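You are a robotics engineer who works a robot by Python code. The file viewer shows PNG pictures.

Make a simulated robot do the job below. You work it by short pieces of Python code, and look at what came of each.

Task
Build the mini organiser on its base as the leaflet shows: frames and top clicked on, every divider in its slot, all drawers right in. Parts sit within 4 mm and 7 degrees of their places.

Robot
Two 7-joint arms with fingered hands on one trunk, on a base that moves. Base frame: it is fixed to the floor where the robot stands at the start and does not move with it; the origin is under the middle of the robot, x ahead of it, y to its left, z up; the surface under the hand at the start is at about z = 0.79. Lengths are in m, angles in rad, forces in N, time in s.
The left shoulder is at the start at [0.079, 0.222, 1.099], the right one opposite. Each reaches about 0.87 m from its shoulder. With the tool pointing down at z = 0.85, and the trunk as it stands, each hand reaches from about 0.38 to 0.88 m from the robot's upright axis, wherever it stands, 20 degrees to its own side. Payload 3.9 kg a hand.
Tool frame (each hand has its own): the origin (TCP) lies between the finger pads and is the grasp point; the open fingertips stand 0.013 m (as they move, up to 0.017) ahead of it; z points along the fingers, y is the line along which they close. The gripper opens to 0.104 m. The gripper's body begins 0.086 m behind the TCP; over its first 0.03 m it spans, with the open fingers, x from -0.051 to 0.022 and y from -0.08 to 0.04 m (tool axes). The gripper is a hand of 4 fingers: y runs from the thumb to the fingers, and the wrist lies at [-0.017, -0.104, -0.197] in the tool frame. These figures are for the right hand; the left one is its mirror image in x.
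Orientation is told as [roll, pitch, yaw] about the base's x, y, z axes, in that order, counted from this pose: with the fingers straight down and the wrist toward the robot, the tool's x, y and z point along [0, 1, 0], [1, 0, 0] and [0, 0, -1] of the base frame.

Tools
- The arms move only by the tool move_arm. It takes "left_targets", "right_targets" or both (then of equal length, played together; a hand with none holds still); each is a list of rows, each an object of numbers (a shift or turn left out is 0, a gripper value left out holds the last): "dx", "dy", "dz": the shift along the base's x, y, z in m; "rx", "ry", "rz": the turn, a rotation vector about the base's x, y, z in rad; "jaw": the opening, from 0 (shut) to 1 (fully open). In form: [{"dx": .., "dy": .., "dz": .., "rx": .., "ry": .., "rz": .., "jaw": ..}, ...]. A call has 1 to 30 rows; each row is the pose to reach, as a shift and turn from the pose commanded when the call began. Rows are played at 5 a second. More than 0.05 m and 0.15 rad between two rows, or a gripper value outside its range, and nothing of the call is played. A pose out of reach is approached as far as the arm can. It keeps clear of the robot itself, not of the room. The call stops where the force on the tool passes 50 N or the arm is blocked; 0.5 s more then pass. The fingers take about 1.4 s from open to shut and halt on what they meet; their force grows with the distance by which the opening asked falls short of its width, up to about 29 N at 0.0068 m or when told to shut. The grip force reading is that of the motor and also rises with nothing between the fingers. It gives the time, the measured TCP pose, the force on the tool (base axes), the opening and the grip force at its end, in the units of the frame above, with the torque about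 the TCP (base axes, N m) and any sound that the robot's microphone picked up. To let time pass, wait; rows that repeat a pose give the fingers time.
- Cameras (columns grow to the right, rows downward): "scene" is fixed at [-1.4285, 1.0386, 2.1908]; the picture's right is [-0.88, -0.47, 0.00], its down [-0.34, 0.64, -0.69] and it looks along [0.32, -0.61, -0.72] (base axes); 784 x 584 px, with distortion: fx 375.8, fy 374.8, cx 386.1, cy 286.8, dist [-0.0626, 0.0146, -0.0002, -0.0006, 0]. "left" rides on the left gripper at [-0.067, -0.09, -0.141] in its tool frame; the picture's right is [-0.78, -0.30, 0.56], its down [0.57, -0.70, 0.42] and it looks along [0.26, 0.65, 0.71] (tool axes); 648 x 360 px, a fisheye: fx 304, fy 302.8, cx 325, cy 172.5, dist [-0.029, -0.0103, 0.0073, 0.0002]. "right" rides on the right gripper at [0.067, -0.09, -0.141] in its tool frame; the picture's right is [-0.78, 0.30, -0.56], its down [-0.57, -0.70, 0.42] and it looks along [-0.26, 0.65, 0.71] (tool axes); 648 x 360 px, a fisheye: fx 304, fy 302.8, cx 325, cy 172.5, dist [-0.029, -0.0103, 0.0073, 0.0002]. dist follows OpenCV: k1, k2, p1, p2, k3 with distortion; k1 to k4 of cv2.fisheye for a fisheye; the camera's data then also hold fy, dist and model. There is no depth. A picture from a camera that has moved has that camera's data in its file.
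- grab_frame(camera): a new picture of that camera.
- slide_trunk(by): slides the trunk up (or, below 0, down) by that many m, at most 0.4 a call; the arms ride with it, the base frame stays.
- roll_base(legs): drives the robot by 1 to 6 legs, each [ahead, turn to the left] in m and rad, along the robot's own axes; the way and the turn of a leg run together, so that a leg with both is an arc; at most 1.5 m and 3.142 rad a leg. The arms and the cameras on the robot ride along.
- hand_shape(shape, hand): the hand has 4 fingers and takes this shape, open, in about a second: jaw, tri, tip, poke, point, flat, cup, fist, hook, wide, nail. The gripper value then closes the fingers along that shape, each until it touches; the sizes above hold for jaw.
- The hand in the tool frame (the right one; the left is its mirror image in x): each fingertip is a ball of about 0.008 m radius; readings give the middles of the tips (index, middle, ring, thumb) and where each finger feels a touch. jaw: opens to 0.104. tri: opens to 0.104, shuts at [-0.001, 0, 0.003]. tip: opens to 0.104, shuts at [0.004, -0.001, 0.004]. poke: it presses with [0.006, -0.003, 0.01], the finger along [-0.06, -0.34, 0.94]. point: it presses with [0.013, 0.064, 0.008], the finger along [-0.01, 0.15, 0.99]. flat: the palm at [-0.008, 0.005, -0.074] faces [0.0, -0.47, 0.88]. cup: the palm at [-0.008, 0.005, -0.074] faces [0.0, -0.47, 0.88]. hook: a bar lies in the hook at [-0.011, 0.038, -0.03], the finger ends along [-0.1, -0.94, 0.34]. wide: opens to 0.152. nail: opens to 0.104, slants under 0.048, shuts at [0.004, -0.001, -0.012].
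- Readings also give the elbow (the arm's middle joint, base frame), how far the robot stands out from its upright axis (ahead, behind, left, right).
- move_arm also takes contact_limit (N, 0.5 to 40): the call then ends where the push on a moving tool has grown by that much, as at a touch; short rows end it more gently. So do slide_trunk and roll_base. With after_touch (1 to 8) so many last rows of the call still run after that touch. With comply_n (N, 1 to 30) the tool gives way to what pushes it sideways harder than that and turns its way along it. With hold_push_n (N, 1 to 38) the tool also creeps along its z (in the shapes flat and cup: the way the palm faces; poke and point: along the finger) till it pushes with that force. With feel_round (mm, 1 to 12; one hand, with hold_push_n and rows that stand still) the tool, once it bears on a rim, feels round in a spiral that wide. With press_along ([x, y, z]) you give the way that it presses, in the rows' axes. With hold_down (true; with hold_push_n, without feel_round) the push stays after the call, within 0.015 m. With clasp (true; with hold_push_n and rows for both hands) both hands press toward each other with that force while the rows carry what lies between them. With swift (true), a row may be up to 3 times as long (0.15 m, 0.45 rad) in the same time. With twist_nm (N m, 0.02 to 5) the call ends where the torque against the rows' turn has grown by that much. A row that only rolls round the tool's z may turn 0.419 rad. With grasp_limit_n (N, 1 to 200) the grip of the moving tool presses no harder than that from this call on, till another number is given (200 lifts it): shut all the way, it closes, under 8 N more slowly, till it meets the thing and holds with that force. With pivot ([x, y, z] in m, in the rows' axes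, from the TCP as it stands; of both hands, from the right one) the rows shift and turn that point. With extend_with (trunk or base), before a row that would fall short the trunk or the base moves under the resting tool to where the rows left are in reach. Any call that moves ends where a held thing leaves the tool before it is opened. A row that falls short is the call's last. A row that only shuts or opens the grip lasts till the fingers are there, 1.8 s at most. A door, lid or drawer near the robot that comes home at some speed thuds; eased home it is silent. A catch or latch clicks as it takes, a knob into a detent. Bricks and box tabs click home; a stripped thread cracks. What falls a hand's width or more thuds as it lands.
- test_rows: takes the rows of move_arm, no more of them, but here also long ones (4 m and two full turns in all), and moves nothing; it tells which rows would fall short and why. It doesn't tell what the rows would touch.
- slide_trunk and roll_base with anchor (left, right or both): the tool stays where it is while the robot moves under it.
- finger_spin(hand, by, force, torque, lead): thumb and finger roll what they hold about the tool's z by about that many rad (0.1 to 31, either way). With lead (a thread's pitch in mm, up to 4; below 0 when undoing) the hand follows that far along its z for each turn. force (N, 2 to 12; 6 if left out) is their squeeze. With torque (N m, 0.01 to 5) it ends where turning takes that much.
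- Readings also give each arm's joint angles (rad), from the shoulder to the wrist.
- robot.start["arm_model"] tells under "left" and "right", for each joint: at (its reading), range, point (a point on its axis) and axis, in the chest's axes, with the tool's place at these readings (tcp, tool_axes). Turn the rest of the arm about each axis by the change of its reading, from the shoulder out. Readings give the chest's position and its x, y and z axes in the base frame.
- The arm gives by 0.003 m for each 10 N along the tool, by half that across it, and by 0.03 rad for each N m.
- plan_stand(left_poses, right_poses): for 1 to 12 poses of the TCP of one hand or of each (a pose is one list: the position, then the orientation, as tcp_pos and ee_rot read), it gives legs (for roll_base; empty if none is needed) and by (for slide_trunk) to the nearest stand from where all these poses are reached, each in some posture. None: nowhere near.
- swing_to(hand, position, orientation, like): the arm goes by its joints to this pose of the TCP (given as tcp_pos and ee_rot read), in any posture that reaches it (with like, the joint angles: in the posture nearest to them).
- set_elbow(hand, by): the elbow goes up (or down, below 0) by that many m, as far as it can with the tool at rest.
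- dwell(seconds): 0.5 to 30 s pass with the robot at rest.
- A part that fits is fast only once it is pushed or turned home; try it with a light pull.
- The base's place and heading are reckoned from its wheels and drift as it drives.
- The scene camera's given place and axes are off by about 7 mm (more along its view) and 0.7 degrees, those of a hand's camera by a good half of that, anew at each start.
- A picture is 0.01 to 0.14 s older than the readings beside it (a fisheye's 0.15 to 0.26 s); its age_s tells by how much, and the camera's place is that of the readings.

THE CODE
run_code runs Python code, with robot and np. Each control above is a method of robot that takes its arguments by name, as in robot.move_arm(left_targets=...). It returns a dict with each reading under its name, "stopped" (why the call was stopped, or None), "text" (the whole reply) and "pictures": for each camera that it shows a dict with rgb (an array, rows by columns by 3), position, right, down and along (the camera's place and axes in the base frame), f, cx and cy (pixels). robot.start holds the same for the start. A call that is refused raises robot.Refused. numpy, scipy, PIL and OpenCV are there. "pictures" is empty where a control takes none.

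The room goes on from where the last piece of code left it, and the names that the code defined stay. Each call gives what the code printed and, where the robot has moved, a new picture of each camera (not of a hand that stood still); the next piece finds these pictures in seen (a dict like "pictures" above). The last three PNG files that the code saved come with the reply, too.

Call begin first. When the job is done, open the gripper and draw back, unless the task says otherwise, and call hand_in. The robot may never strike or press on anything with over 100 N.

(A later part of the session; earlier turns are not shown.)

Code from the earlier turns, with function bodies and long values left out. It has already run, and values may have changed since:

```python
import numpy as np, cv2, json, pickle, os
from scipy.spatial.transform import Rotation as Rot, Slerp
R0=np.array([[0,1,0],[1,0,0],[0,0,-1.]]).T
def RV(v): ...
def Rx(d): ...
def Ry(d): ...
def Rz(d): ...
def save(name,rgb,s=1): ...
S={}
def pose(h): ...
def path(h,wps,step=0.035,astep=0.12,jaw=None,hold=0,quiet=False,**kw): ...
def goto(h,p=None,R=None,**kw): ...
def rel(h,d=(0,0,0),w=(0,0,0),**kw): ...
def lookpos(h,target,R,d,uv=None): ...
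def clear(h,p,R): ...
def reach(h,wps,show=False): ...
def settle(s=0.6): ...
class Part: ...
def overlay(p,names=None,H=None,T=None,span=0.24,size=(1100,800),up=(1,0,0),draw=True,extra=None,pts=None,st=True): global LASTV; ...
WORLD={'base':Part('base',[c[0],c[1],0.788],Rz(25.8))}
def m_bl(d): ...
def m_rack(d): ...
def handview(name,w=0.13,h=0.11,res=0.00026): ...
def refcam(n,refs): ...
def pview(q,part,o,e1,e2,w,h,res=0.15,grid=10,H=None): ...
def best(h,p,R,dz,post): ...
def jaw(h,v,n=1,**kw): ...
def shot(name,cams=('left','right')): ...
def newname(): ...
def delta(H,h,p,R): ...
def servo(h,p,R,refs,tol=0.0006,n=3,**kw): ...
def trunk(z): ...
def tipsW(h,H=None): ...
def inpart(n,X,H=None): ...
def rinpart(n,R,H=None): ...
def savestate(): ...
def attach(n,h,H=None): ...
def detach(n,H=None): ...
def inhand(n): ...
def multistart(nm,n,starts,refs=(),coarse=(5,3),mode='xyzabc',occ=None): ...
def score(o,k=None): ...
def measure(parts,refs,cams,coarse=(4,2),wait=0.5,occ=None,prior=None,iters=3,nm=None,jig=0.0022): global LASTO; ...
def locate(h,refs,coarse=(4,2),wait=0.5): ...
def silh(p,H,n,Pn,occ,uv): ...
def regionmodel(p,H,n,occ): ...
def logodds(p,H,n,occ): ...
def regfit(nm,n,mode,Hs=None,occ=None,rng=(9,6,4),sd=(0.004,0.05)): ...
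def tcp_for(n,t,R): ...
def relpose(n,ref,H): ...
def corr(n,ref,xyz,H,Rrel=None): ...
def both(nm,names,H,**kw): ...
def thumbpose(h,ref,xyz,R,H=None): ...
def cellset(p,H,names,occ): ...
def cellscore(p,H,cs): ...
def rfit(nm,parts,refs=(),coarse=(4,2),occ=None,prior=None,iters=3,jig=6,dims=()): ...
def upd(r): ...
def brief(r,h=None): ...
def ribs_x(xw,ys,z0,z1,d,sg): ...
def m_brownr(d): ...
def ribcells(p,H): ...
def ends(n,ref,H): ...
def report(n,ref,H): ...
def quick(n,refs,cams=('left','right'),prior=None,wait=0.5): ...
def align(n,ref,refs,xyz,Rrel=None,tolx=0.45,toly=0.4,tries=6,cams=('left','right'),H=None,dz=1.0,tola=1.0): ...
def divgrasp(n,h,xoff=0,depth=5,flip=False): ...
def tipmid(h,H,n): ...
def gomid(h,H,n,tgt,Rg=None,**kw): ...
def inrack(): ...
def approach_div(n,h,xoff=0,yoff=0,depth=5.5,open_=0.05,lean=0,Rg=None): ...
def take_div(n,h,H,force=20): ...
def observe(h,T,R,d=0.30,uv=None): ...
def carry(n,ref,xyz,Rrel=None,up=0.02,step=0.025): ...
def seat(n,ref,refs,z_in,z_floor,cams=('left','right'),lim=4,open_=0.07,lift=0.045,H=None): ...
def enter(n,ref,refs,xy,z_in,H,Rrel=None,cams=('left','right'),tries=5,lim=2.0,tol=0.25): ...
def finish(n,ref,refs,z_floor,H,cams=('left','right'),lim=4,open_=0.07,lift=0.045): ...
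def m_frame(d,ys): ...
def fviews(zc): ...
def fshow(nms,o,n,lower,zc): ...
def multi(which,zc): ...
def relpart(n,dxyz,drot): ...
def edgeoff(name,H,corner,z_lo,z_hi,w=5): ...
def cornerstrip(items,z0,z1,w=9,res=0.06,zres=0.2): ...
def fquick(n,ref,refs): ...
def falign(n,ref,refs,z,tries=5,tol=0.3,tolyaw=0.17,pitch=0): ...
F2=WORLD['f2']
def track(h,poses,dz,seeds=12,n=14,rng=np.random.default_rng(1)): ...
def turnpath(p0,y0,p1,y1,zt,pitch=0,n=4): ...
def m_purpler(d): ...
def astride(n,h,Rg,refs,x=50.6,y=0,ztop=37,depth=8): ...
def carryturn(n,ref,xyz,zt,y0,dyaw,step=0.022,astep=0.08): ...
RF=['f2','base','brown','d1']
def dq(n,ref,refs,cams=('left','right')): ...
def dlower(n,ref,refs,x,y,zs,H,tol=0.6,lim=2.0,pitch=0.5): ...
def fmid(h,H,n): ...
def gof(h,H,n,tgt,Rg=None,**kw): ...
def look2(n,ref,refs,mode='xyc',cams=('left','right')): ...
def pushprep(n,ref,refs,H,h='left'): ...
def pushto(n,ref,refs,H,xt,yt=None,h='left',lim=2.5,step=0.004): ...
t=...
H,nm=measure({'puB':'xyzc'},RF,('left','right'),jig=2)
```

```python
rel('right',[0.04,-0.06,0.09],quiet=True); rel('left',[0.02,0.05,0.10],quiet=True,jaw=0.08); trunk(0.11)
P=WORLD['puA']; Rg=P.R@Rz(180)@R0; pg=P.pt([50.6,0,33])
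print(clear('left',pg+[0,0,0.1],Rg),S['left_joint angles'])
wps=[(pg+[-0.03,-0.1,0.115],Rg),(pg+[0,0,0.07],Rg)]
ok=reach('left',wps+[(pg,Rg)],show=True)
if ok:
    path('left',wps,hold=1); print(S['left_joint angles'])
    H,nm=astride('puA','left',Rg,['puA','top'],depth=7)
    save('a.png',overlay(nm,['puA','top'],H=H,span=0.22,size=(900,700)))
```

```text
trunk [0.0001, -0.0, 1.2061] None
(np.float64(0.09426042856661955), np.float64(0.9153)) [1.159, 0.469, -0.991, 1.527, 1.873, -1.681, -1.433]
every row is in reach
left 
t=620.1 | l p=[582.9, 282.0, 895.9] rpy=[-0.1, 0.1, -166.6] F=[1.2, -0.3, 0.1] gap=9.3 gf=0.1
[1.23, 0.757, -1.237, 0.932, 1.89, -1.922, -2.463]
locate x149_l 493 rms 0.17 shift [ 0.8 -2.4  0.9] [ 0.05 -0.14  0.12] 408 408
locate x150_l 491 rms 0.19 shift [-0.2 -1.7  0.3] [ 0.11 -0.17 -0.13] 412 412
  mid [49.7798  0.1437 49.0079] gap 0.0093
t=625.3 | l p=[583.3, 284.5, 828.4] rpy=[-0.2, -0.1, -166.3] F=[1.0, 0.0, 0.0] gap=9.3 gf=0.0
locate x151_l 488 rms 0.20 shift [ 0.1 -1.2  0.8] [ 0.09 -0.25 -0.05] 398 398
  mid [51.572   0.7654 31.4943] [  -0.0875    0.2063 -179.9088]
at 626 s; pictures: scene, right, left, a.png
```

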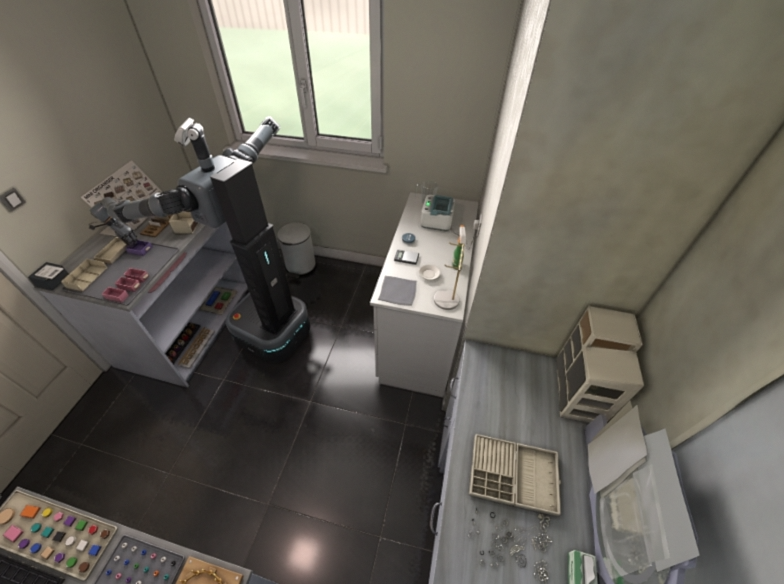

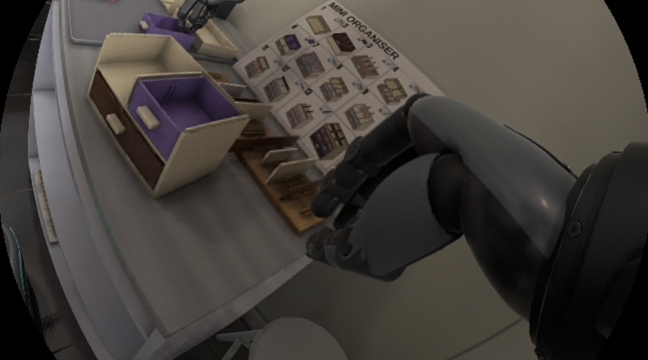

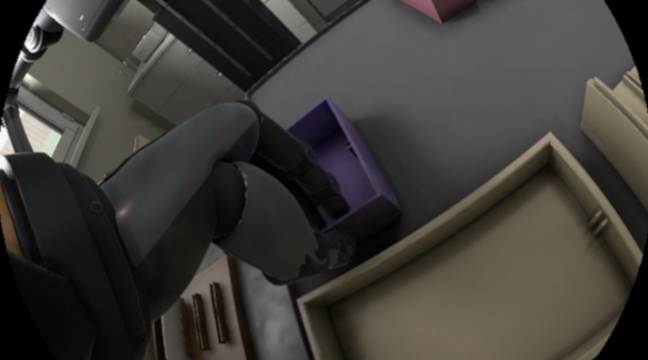

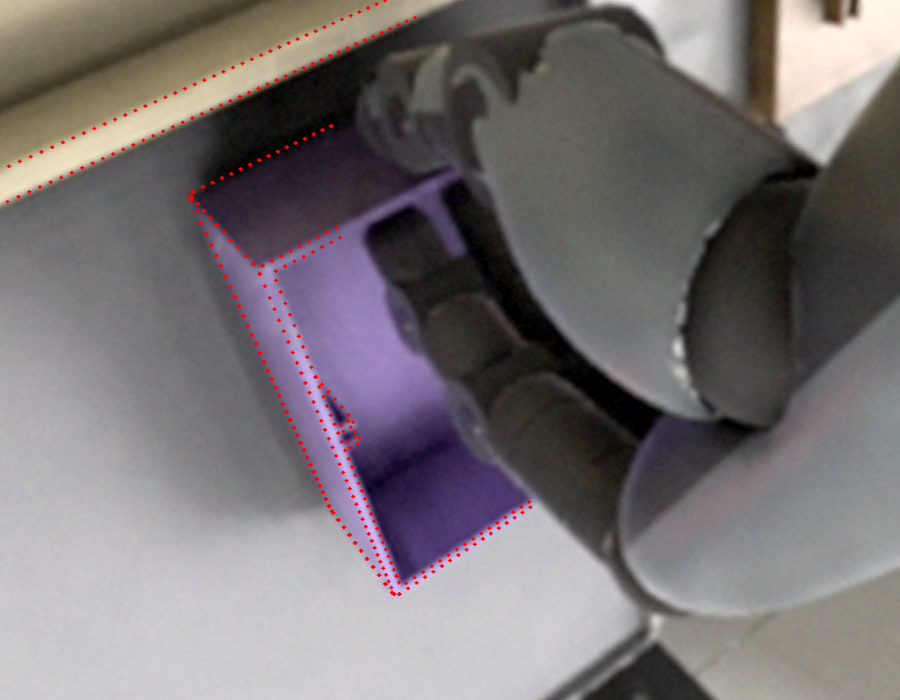

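```python
r=gomid('left',H,'puA',[50.9,0.4,29.0],step=0.003,contact_limit=2.0); H,nm=locate('left',['puA','top'],coarse=(2,)); print(tipmid('left',H,'puA'))
r=jaw('left',0.0,3,grasp_limit_n=200); brief(r,'left'); attach('puA','left',H); print(inhand('puA'))
r=rel('left',[0,0,0.018],step=0.004,hold=1,contact_limit=5)
WORLD['puA']=WORLD['puA'].copy(); WORLD['puA'].t=np.array([4.5,49,38])*1e-3; WORLD['puA'].R=Rot.from_euler('xyz',[180,6,-93],degrees=True).as_matrix()
H,nm=measure({'puA':'xyzabc'},['top'],('left',),jig=4,wait=1.5); print(inhand('puA'), np.round(inpart('puA',tipsW('left',H),H)[[0,1,3]],1).tolist())
save('a.png',overlay(nm[0],['puA','top'],H=H,span=0.22,size=(900,700)))
p0,Rn=pose('left'); p1,R1=tcp_for('puA',F2.pt([-38,43,58]),F2.R)
wps=[(p0+[0,0,0.035],Rn),([0.52,0.19,0.945],Rn),([p1[0],p1[1],0.945],R1),(p1,R1)]
print(reach('left',wps,show=True))
```

```text
t=626.6 | l p=[581.5, 283.5, 825.5] rpy=[0.0, 0.0, -166.2] F=[0.2, -0.3, -1.0] gap=9.3 gf=0.0
locate x152_l 490 rms 0.20 shift [ 0.7 -1.   0.6] [ 0.09 -0.14  0.01] 400 400
[50.3258  0.3688 28.3917]
t=628.5 | l p=[581.5, 283.5, 825.7] rpy=[0.0, 0.1, -166.3] F=[0.07, 0.11, 0.35] gap=0.7 gf=29.1 | touch [[-7, 1, 3], [11, 1, 3], None, [1, -1, 3]]
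t=[ 0.7 49.5 31.7] R=[179.9  -0.2 -89.9]
t=629.9 | l p=[581.8, 284.2, 843.8] rpy=[-0.1, 0.1, -166.3] F=[-0.2, 0.1, -1.3] gap=0.8 gf=28.6 | touch [[-8, 2, 3], [12, 2, 2], None, [0, -1, 3]]
measure ['x153_l'] [(462, 0.15)] shift [[0.0, -0.7, 0.6]] 394 394 396 394 393 395 381 395
   puA [540.1 267.1 804.9] [ -0.86 -10.38  19.17] moved [ 0.7 -3.9  1.6] [ 4.4  0.6 -2.3] se [0.1 0.6 0.6 4.5 2.5 1.3]
t=[ 5.2 45.1 39.6] R=[179.1  10.3 -95.4] [[45.0, 8.6, 27.5], [44.2, -9.9, 29.0], [58.4, -0.7, 29.2]]
every row is in reach
left 
True
at 631 s; pictures: scene, left, a.png
```

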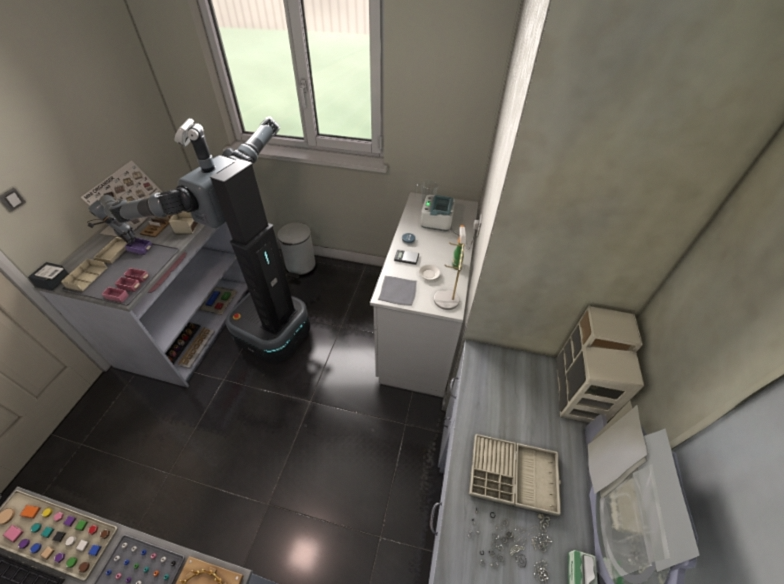

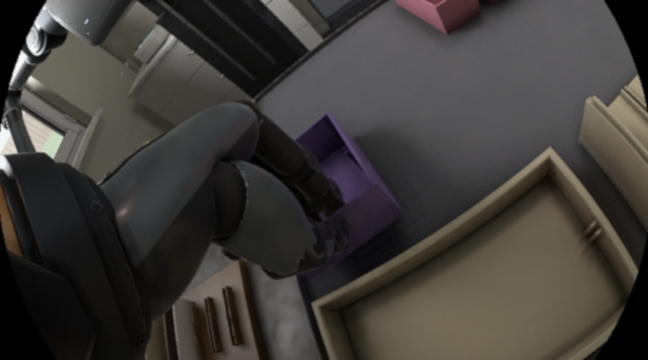

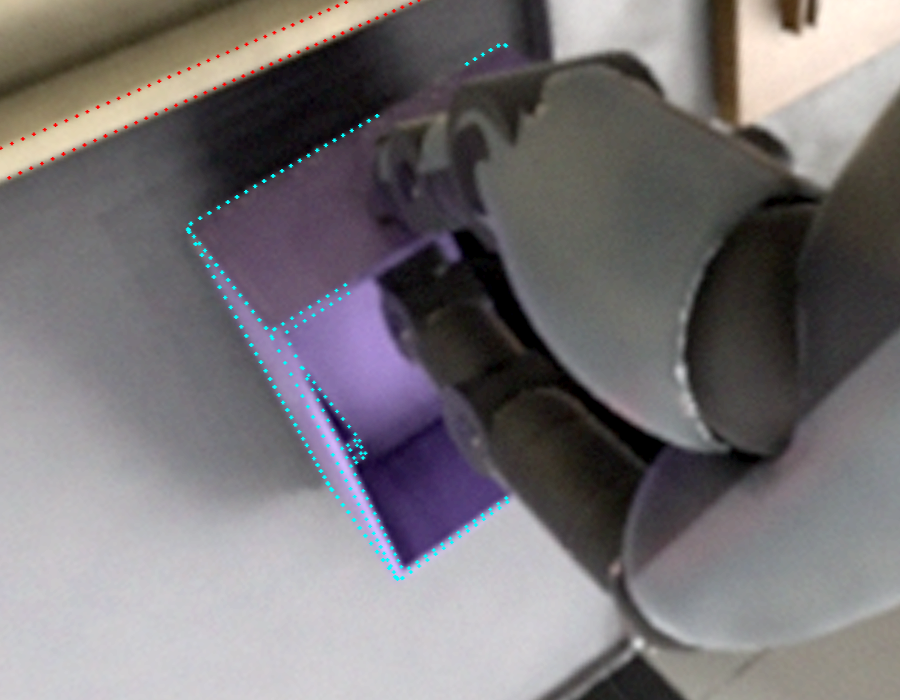

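```python
r=rel('left',[0,0,0.010],step=0.004,hold=1,contact_limit=5)
for i in range(3):
    H,nm=measure({'puA':'xyzabc'},['top'],('left',),jig=2,wait=1.5); print(inhand('puA'),np.round(WORLD['puA'].pt([-51.75,0,0],H)*1000,1), np.round(inpart('puA',tipsW('left',H),H)[[0,1,3]],1).tolist())
print(S['left_fingertips'])
save('a.png',overlay(nm[0],['puA','top'],H=H,span=0.22,size=(900,700)))
```

```text
t=632.5 | l p=[582.2, 284.4, 854.3] rpy=[0.1, 0.2, -166.2] F=[-0.2, 0.1, -0.7] gap=0.3 gf=29.4 | touch [[-8, 3, 3], [11, 0, 2], None, [0, 0, 2]]
measure ['x154_l'] [(461, 0.15)] shift [[-0.8, -0.9, 0.0]] 391 391 391 391 387 391
   puA [540.5 267.5 813.9] [ -0.65 -10.6   18.98] moved [-0.3 -0.3 -0. ] [ 0.1 -0.2  0.1] se [0.1 0.7 0.7 5.5 2.5 1.3]
t=[ 4.9 44.8 39.6] R=[179.3  10.5 -95.3] [492.4 251.  804.4] [[44.7, 8.6, 27.4], [43.9, -9.9, 29.0], [58.1, -0.6, 29.1]]
measure ['x155_l'] [(461, 0.15)] shift [[-0.8, -0.9, 0.1]] 397 397 397 397 397 397
   puA [540.5 267.6 813.8] [ -0.58 -10.6   18.86] moved [-0.1  0.   0. ] [-0.  -0.1  0.1] se [0.1 0.6 0.7 5.2 2.3 1.2]
t=[ 4.8 44.9 39.6] R=[179.3  10.5 -95.1] [492.3 251.2 804.3] [[44.7, 8.6, 27.5], [44.0, -9.9, 29.0], [58.1, -0.6, 29.2]]
measure ['x156_l'] [(461, 0.15)] shift [[-0.8, -0.9, 0.0]] 400 400 400 400 400 385
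   puA [540.4 267.6 813.8] [ -0.56 -10.57  18.85] moved [0.  0.1 0.1] [-0. -0.  0.] se [0.1 0.6 0.7 5.3 2.3 1.2]
t=[ 4.8 44.9 39.7] R=[179.4  10.4 -95.1] [492.3 251.2 804.3] [[44.8, 8.6, 27.5], [44.1, -9.9, 29.1], [58.2, -0.6, 29.2]]
[[-0.0076, 0.0068, 0.0046], [0.0109, 0.0062, 0.003], [0.0294, -0.0038, -0.0633], [0.0004, -0.0068, 0.0004]]
at 637 s; pictures: scene, left, a.png
```

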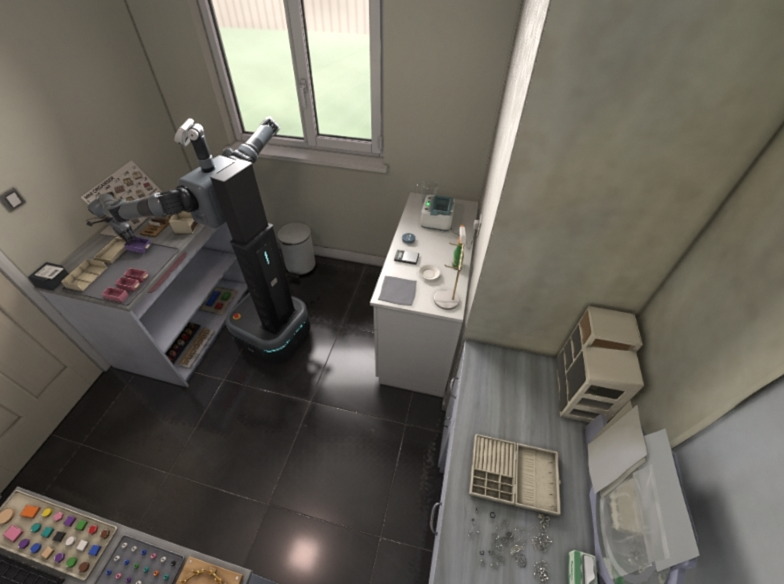

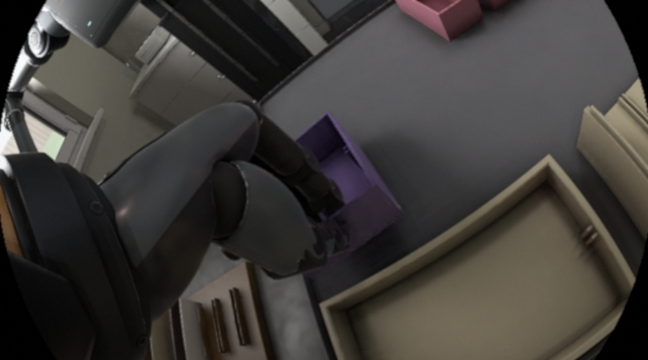

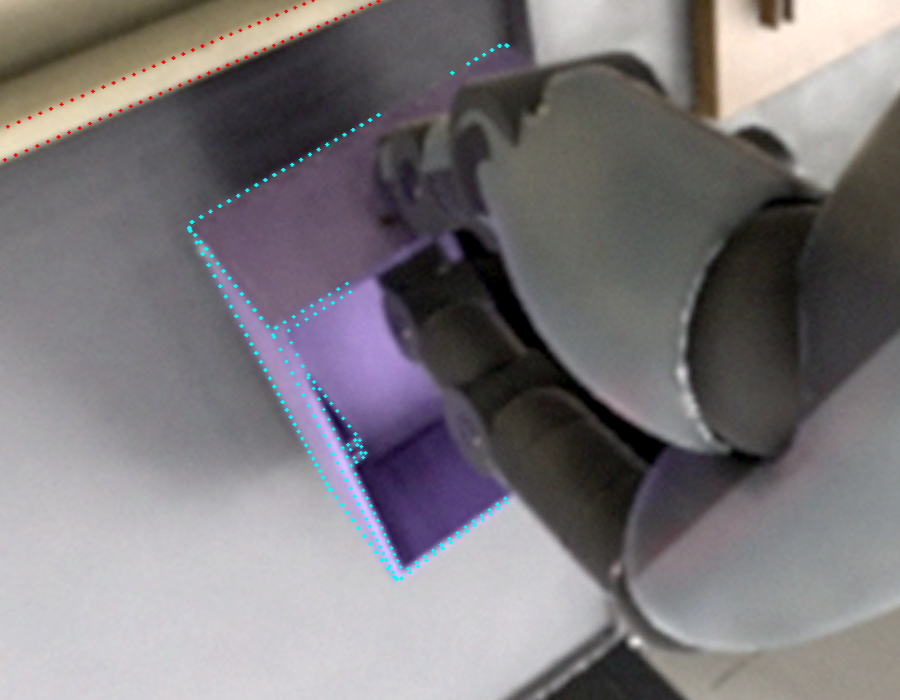

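```python
p0,Rn=pose('left'); p1,R1=tcp_for('puA',F2.pt([-40,43,59]),F2.R)
wps=[(p0+[0,0,0.03],Rn),([0.52,0.19,0.95],Rn),([p1[0],p1[1],0.95],R1),(p1,R1)]
assert reach('left',wps); path('left',wps,step=0.02,astep=0.06,hold=1); print(S['left_joint angles'])
for yw,pt in [(48,-22),(55,-18),(62,-15),(70,-12)]:
    Ro=Rz(yw)@Ry(pt)@R0; po=lookpos('right',F2.pt([-35,30,35]),Ro,0.30,(215,160)); print(inpart('f2',po))
    if reach('right',[(po,Ro)]): goto('right',po,Ro,hold=1); break
settle(0.6); RF=['f2','base','puB','brown','d1']
H,nm=measure({'puA':'xyzabc'},RF,('left','right'),jig=4); print(inhand('puA'),relpose('puA','f2',H))
save('a.png',both(nm,['puA','f2','d1','puB'],H,span=0.25))
```

```text
t=641.6 | l p=[461.8, 9.1, 924.2] rpy=[0.5, -10.7, -159.2] F=[0.1, 0.2, -0.2] gap=0.4 gf=28.9 | touch [[-7, 2, 2], [11, 1, 2], None, [0, -1, 2]]
[1.241, 0.599, -1.183, 1.421, 2.187, -1.669, -1.721]
[-102.1527  -86.7673  115.8122]
t=645.4 | r p=[415.8, -157.8, 949.6] rpy=[0.0, -22.1, 48.0] F=[0.7, -0.5, 0.3] gap=6.9 gf=0.0
measure ['x157_l', 'x157_r'] [(452, 0.16), (547, 0.16)] shift [[-0.8, -1.0, -1.8], [-1.5, -0.2, -1.8]] 658 734 658 734 648 734 658 734
   puA [415.8 -13.8 893. ] [ 0.32 -0.2  25.08] moved [-1.1 -1.2 -0.8] [ 0.3 -0.9  0.7] se [0.1 0.1 0.1 1.6 1.2 0.8]
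t=[ 3.7 43.8 38.9] R=[-179.7   10.8  -94.3] (array([-40.0749,  42.2453,  57.6745]), array([ 0.3202, -0.2004, -0.5854]))
at 646 s; pictures: scene, right, left, a.png
```

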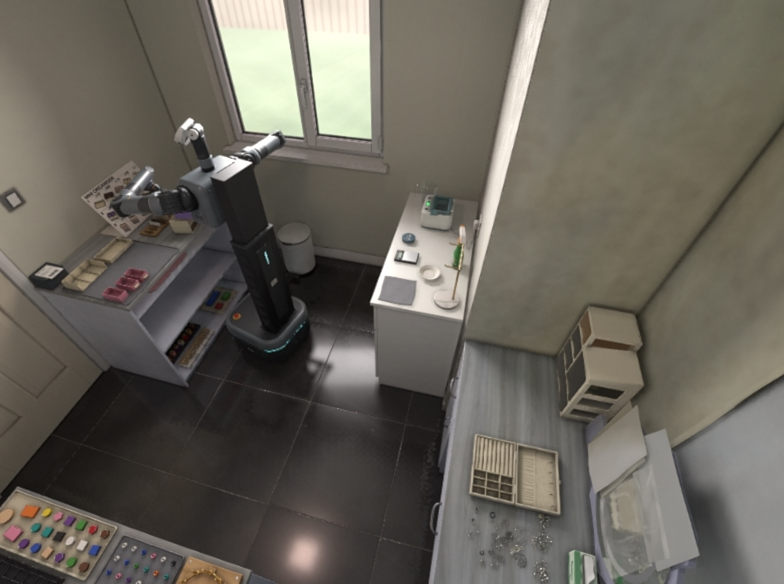

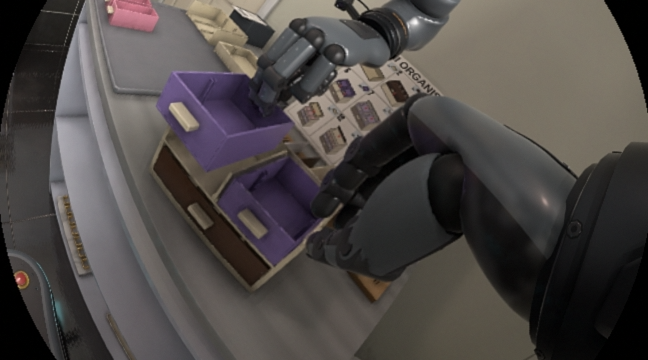

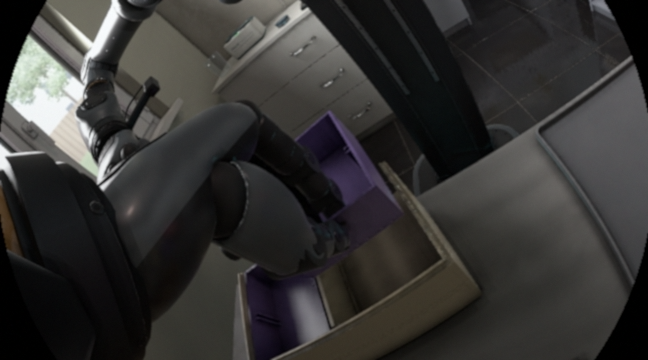

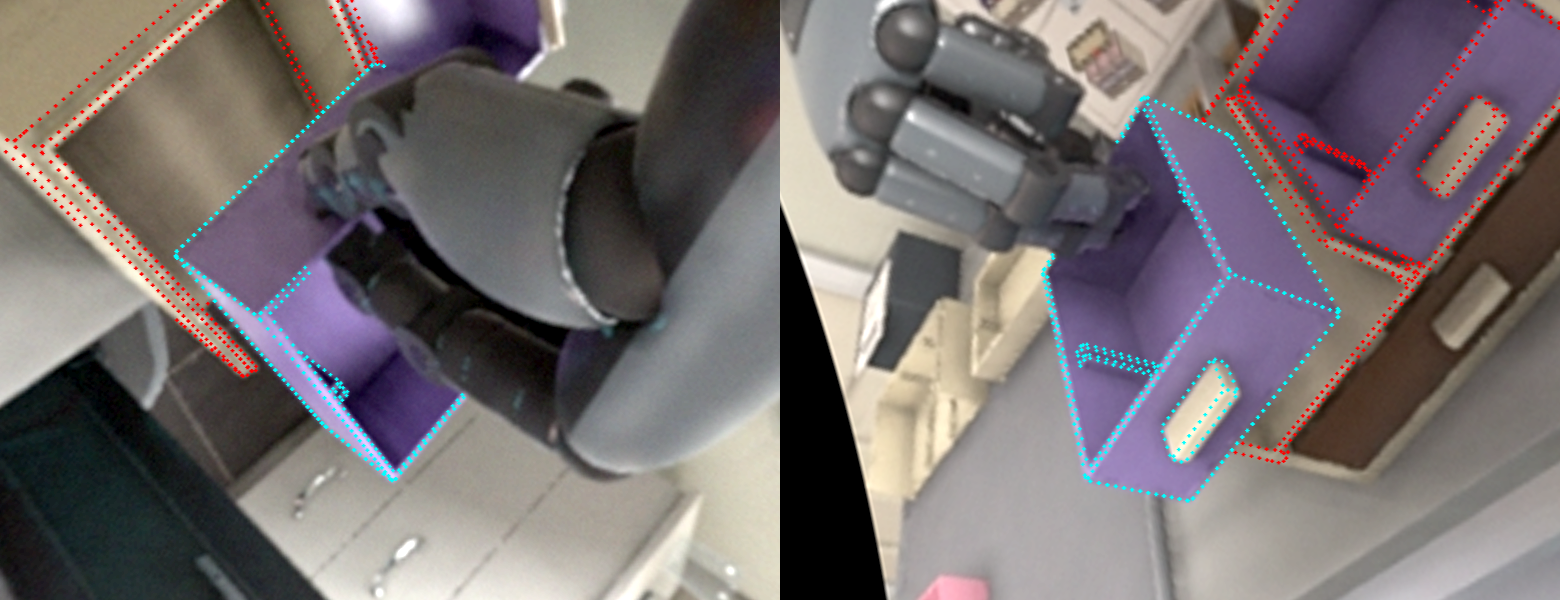

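```python
ok,H,nm=dlower('puA','f2',RF,-40,43.1,[53,38,17],H,tol=0.75,pitch=0.3)
if ok: ok,H,nm=dlower('puA','f2',RF,-40,44.3,[9.5],H,tol=0.5,pitch=0.3)
save('a.png',both(nm,['puA','f2','d1'],H,span=0.25))
```

```text
x158_l [0.15, 0.17] t=[ 3.7 43.9 39. ] R=[-179.8   10.8  -94.3]  rel [-40.6  42.6  57.7] [ 0.26  0.33 -0.02] F [0.9, -0.3, -0.5]
x159_l [0.16, 0.16] t=[ 3.8 43.9 39.1] R=[-179.8   10.7  -94.3]  rel [-39.4  43.3  52.8] [ 0.25  0.33 -0.06] F [-0.4, 0.5, -0.3]
x160_l [0.15, 0.17] t=[ 4.  43.9 39.1] R=[-179.9   10.6  -94.5]  rel [-39.5  42.9  38.1] [0.22 0.51 0.17] F [0.6, -0.1, -0.8]
x161_l [0.12, 0.15] t=[ 4.2 44.1 39.3] R=[179.9  10.6 -94.6]  rel [-39.   42.3  17.1] [0.11 0.38 0.24] F [-0.3, 0.0, -1.0]
x162_l [0.13, 0.15] t=[ 4.2 44.1 39.4] R=[179.8  10.4 -94.7]  rel [-39.9  44.   17.3] [-0.32  0.47 -0.04] F [-0.1, -0.2, -0.5]
t=655.5 | STOP: stopped in row 3 (left hand): the force on the tool changed by as much as was asked; the commanded pose now li | l p=[460.5, 11.3, 877.2] rpy=[1.0, -10.9, -159.1] F=[0.2, -0.1, 0.4] gap=0.0 gf=28.6 | touch [[-9, 1, 2], [11, 0, 2], None, [0, -2, 3]]
x163_l [0.12, 0.14] t=[ 5.1 44.2 39.4] R=[178.4  10.3 -94.8]  rel [-40.6  42.9  11.2] [-1.81  0.51  0.05] F [0.2, 0.2, 0.7]
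CHECK
at 656 s; pictures: scene, left, a.png
```

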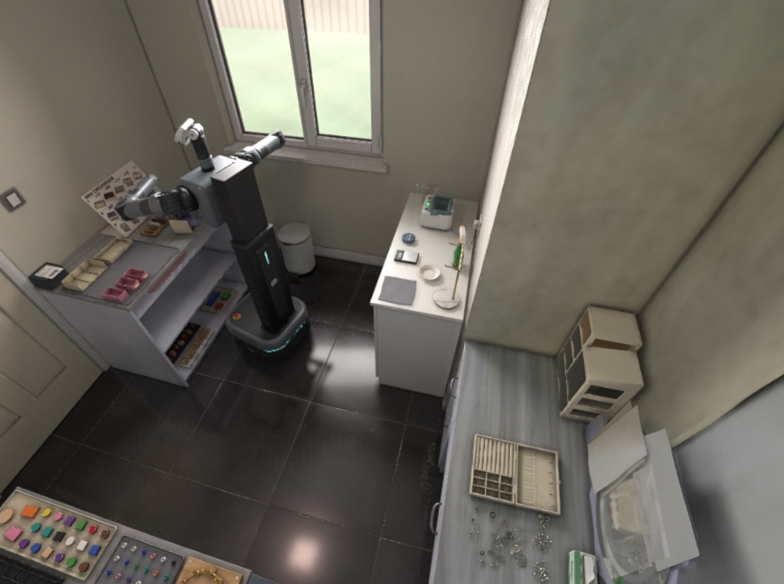

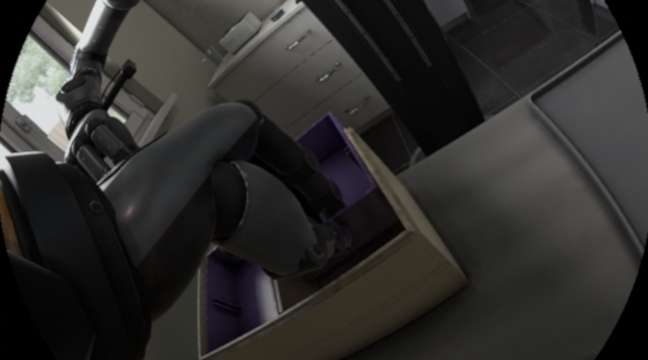

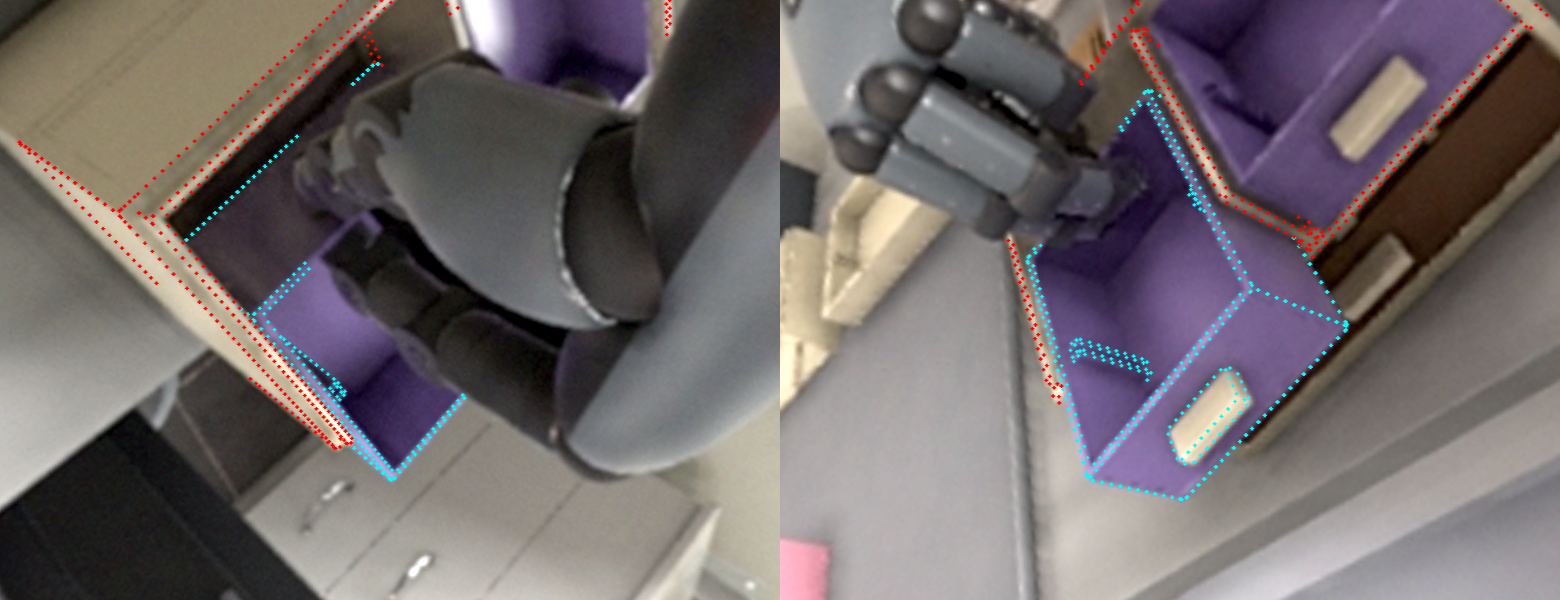

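```python
rel('left',[0,0,0.0035],hold=1,quiet=True); H,nm,t,a=dq('puA','f2',RF)
d,w=corr('puA','f2',[-40,45.0,t[2]],H,Rx(0.4)@Ry(0.3)); rel('left',d,w,hold=1,quiet=True,contact_limit=2.5); H,nm,t,a=dq('puA','f2',RF)
if t[1]>44.2:
    r=rel('left',[0,0,(9-t[2])*1e-3],step=0.003,contact_limit=2.5,hold=1); H,nm,t,a=dq('puA','f2',RF)
```

```text
x164_l [0.12, 0.15] t=[ 4.5 44.2 39.4] R=[179.6  10.3 -94.7]  rel [-40.5  43.4  13.9] [-0.54  0.49 -0.05] F [-0.2, 0.3, -0.4]
x165_l [0.12, 0.14] t=[ 4.3 44.2 39.4] R=[179.7  10.2 -94.7]  rel [-40.5  45.   14.6] [ 0.59  0.61 -0.03] F [0.4, 0.5, -0.1]
t=658.9 | l p=[460.8, 11.4, 875.0] rpy=[-0.1, -11.1, -158.8] F=[0.6, 0.7, -0.7] gap=0.0 gf=29.0 | touch [[-9, 2, 3], [11, 0, 2], None, [1, -3, 3]]
x166_l [0.12, 0.16] t=[ 4.3 44.4 39.2] R=[179.8  10.4 -94.5]  rel [-40.7  44.8   9.4] [ 0.64  0.54 -0.23] F [0.5, -0.1, -1.1]
at 659 s; pictures: scene
```

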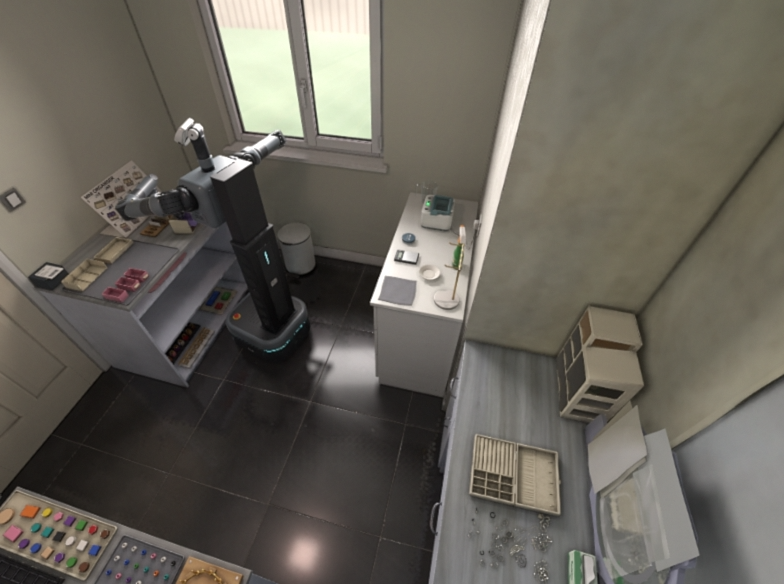

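```python
def dset(n,ref,refs,H,xin=0,open_=0.09):
    h=WORLD[n].hand; t,a=relpose(n,ref,H)
    r=rel(h,WORLD[ref].R[:,0]*xin*1e-3+[0,0,(6.0-t[2])*1e-3],step=0.002,contact_limit=2,hold=1); H,nm,t,a=dq(n,ref,refs)
    if t[2]>8.3:
        r=rel(h,[0,0,(6.0-t[2])*1e-3],step=0.002,contact_limit=2,hold=1); H,nm,t,a=dq(n,ref,refs)
    assert t[2]<8.5 and t[0]>-43
    k=WORLD[n].kind; detach(n,H); r=jaw(h,open_,3); brief(r,h)
    r=rel(h,[0,0,0.035],step=0.008,hold=1,contact_limit=2.5)
    WORLD[n]=Part(k,WORLD[ref].pt([t[0],t[1],7.1]),WORLD[ref].R)
    H,nm=measure({n:'xyzc'},refs,('left','right'),jig=2); print(relpose(n,ref,H)); return H,nm
H,nm=dset('puA','f2',RF,H,xin=2.5)
save('a.png',both(nm,['puA','f2','d1'],H,span=0.25))
H,nm,t=pushprep('puA','f2',RF,H)
save('b.png',both(nm,['puA','f2','d1'],H,span=0.2))
```

```text
t=660.6 | STOP: stopped in row 3 (left hand): the force on the tool changed by as much as was asked; the commanded pose now li | l p=[460.9, 12.3, 874.5] rpy=[-0.1, -10.9, -158.8] F=[-0.4, 0.1, 0.6] gap=0.0 gf=28.7 | touch [[-8, 2, 2], [11, -1, 2], None, [0, -2, 3]]
x167_l [0.12, 0.15] t=[ 4.5 44.7 39.2] R=[179.3   9.7 -94.7]  rel [-39.3  45.    8.1] [0.14 1.18 0.06] F [-0.7, -0.1, 0.1]
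t=662.8 | l p=[460.9, 12.2, 874.3] rpy=[-0.1, -11.1, -158.8] F=[-0.09, 0.05, 0.44] gap=11.3 gf=0.0
t=664.6 | l p=[460.8, 12.3, 908.0] rpy=[-0.1, -10.9, -158.9] F=[-0.1, 0.3, 0.1] gap=11.6 gf=0.0
measure ['x168_l', 'x168_r'] [(358, 0.15), (428, 0.16)] shift [[-1.3, -0.1, -0.7], [-1.3, 0.0, -1.7]] 597 671 603 671 554 671
   puA [415.8 -10.8 842.3] [ 0.    0.   25.93] moved [ 0.5  0.1 -0.1] [0.  0.  0.3] se [0.1 0.1 0.1 0.  0.  1.9]
(array([-38.7518,  44.9037,   7.0107]), array([0.    , 0.    , 0.2586]))
measure ['x169_l', 'x169_r'] [(243, 0.13), (366, 0.2)] shift [[-0.3, 0.0, -1.2], [-1.2, 0.1, -2.3]] 533 527 482 529
   puA [416.  -10.8 842.3] [ 0.    0.   25.87] moved [0.1 0.  0. ] [ 0.   0.  -0.1] se [0.1 0.1 0.  0.  0.  1.6]
   in f2 [-38.6  44.9   7. ] [0.  0.  0.2] fingers [-77.2   2.   61.5]
t=671.1 | l p=[372.5, -31.8, 871.2] rpy=[-0.3, 0.1, -154.0] F=[0.2, 0.5, 0.4] gap=44.7 gf=0.1
measure ['x170_l', 'x170_r'] [(279, 0.16), (288, 0.2)] shift [[-0.6, -0.3, -1.3], [-1.0, 0.3, -2.3]] 448 497 501 497
   puA [415.6 -10.8 842.3] [ 0.    0.   25.63] moved [-0.3 -0.1  0. ] [ 0.   0.  -0.2] se [0.1 0.1 0.  0.  0.  1.7]
   in f2 [-38.9  45.    7. ] [ 0.    0.   -0.04] fingers [-77.5  -2.3  24.4]
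at 672 s; pictures: scene, left, a.png, b.png
```

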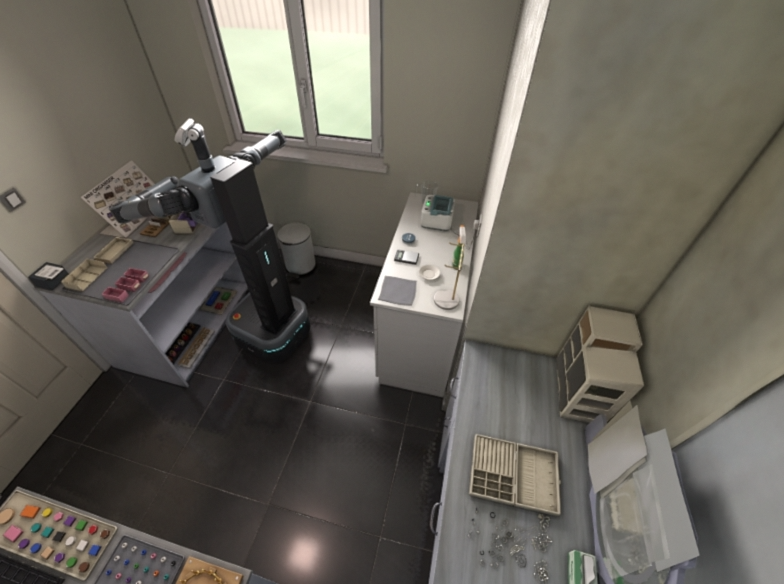

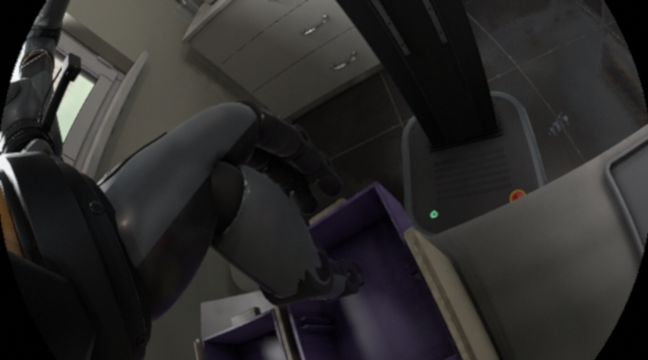

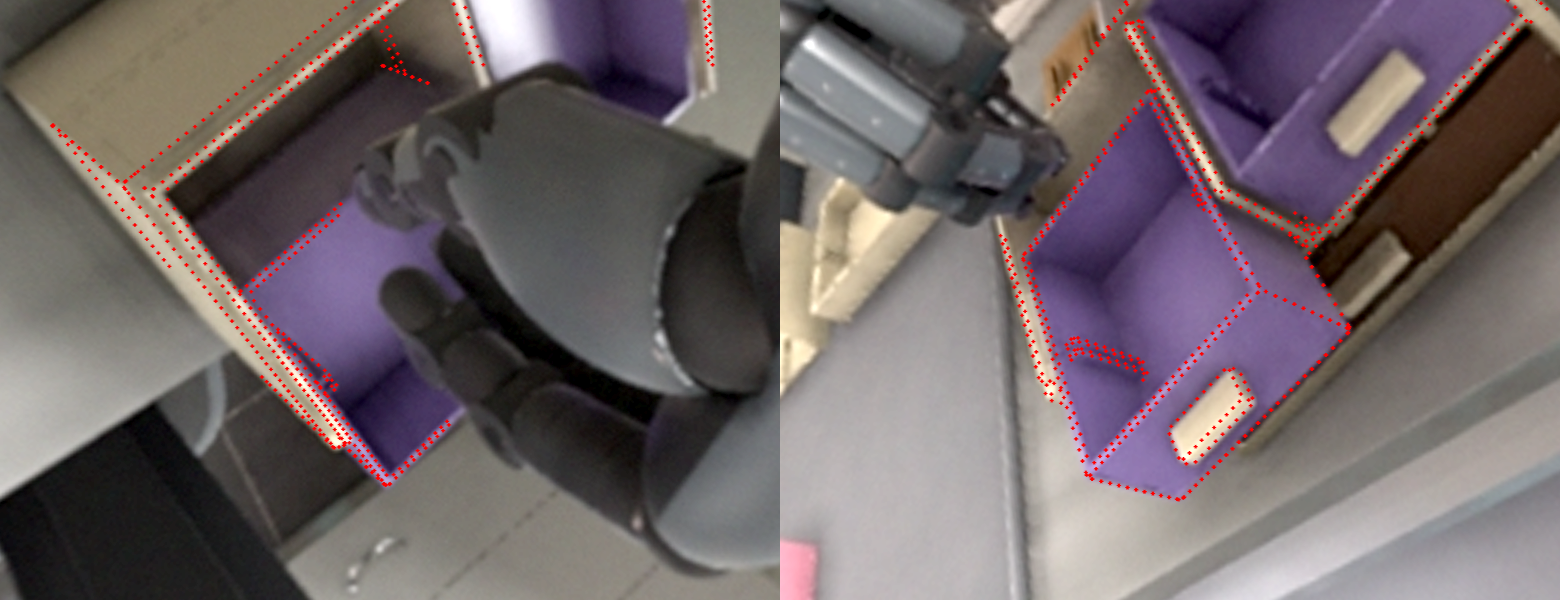

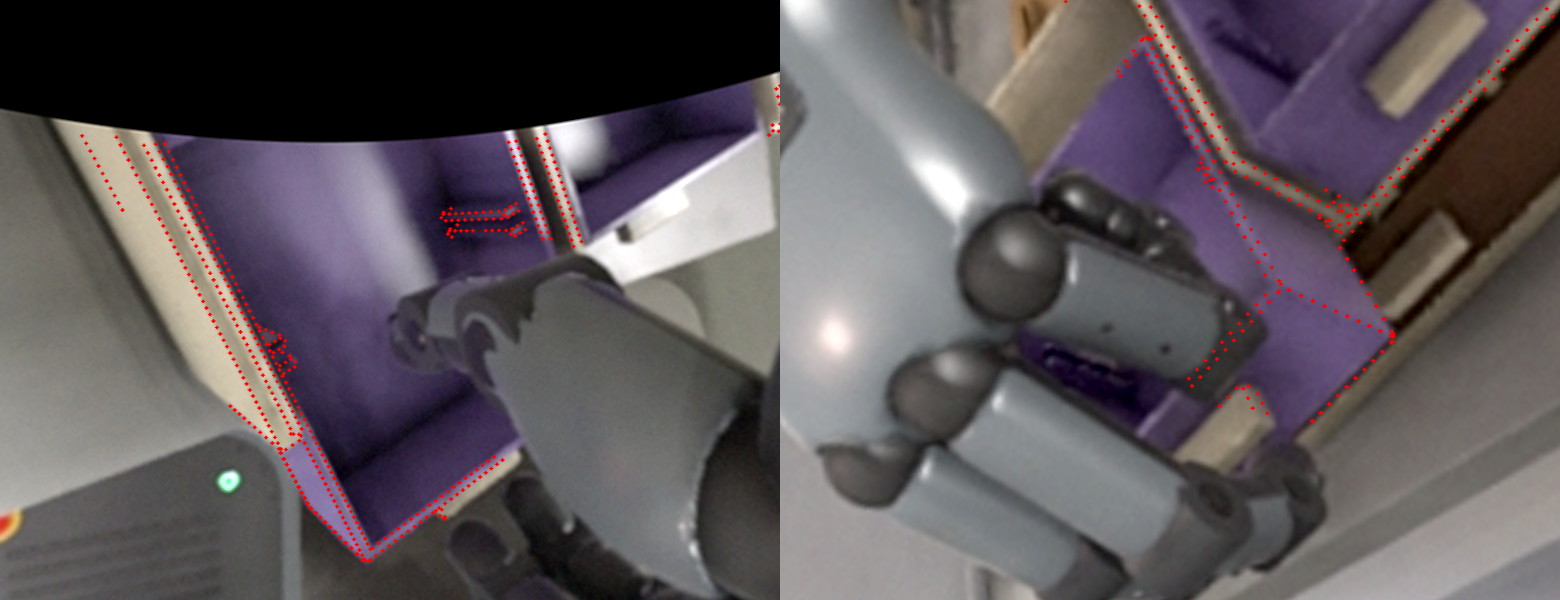

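```python
gof('left',H,'puA',[-75.5,-0.4,24.3],quiet=True,contact_limit=2); H,nm,t=look2('puA','f2',RF)
def pushhome(n,ref,refs,H,y):
    H,nm,t,r=pushto(n,ref,refs,H,-7,y)
    if r['stopped']: print('stopped early'); return False,H,nm
    H,nm,t,r=pushto(n,ref,refs,H,-1.5,y,lim=2.0,step=0.0015)
    if t[0]<-2.8: H,nm,t,r=pushto(n,ref,refs,H,-1.2,y,lim=2.0,step=0.001)
    rel('left',-WORLD[ref].R[:,0]*0.006,step=0.004,quiet=True); r=rel('left',[0,0,0.06],step=0.012,hold=1,contact_limit=2.5)
    H,nm=measure({n:'xyzc'},refs,('left','right'),jig=2); print(relpose(n,ref,H)); savestate(); return True,H,nm
ok,H,nm=pushhome('puA','f2',RF,H,44.5)
save('a.png',both(nm,['puA','puB','f2','d1'],H,span=0.22))
```

```text
measure ['x171_l', 'x171_r'] [(277, 0.16), (286, 0.16)] shift [[-1.8, -0.5, -0.5], [-1.3, 0.1, -2.0]] 424 507 500 507
   puA [415.7 -10.8 842.3] [ 0.    0.   25.63] moved [0.1 0.1 0. ] [0. 0. 0.] se [0.1 0.1 0.  0.  0.  1.6]
   in f2 [-38.8  45.    7. ] [ 0.    0.   -0.04] fingers [-75.7  -0.9  24.2]
t=675.1 | l p=[406.4, -16.3, 871.1] rpy=[-0.3, 0.1, -154.0] F=[-0.5, 0.2, -0.5] gap=44.5 gf=0.0
measure ['x172_l', 'x172_r'] [(292, 0.17), (268, 0.17)] shift [[-0.8, -0.1, -1.0], [-1.2, 0.0, -2.0]] 452 507 447 532
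   puA [444.2   2.2 842.3] [ 0.   0.  26.8] moved [2.1 0.3 0. ] [0.  0.  1.2] se [0.1 0.1 0.  0.  0.  2.1]
   in f2 [-7.6 44.3  7. ] [0.   0.   1.13] fingers [-72.1  -0.   25.1]
t=677.3 | l p=[412.8, -11.7, 871.9] rpy=[-0.3, 0.1, -154.1] F=[-0.8, -1.0, 0.5] gap=44.5 gf=0.1 | touch [[-10, 24, 4], [11, 24, 6], None, None]
measure ['x173_l', 'x173_r'] [(309, 0.18), (259, 0.18)] shift [[-1.0, 0.9, -1.4], [-1.1, -0.0, -2.1]] 403 547 413 484
   puA [449.5   5.3 842.3] [ 0.    0.   27.07] moved [-1.2 -0.   0. ] [0.  0.  0.3] se [0.2 0.1 0.  0.  0.  3.2]
   in f2 [-1.4 44.8  7. ] [0.  0.  1.4] fingers [-71.3   1.5  24.1]
t=681.5 | l p=[408.2, -13.7, 931.1] rpy=[-0.3, 0.2, -154.0] F=[-0.1, -0.1, 0.1] gap=44.5 gf=0.0
measure ['x174_l', 'x174_r'] [(225, 0.14), (341, 0.18)] shift [[-1.5, -1.2, -1.1], [-1.9, -1.0, -1.5]] 490 584 497 586 490 584
   puA [448.9   5.  842.4] [ 0.    0.   25.73] moved [-0.6 -0.3  0.1] [ 0.   0.  -1.3] se [0.1 0.1 0.1 0.  0.  1.8]
(array([-2.0752, 44.799 ,  7.1377]), array([0.    , 0.    , 0.0608]))
at 682 s; pictures: scene, left, a.png
```

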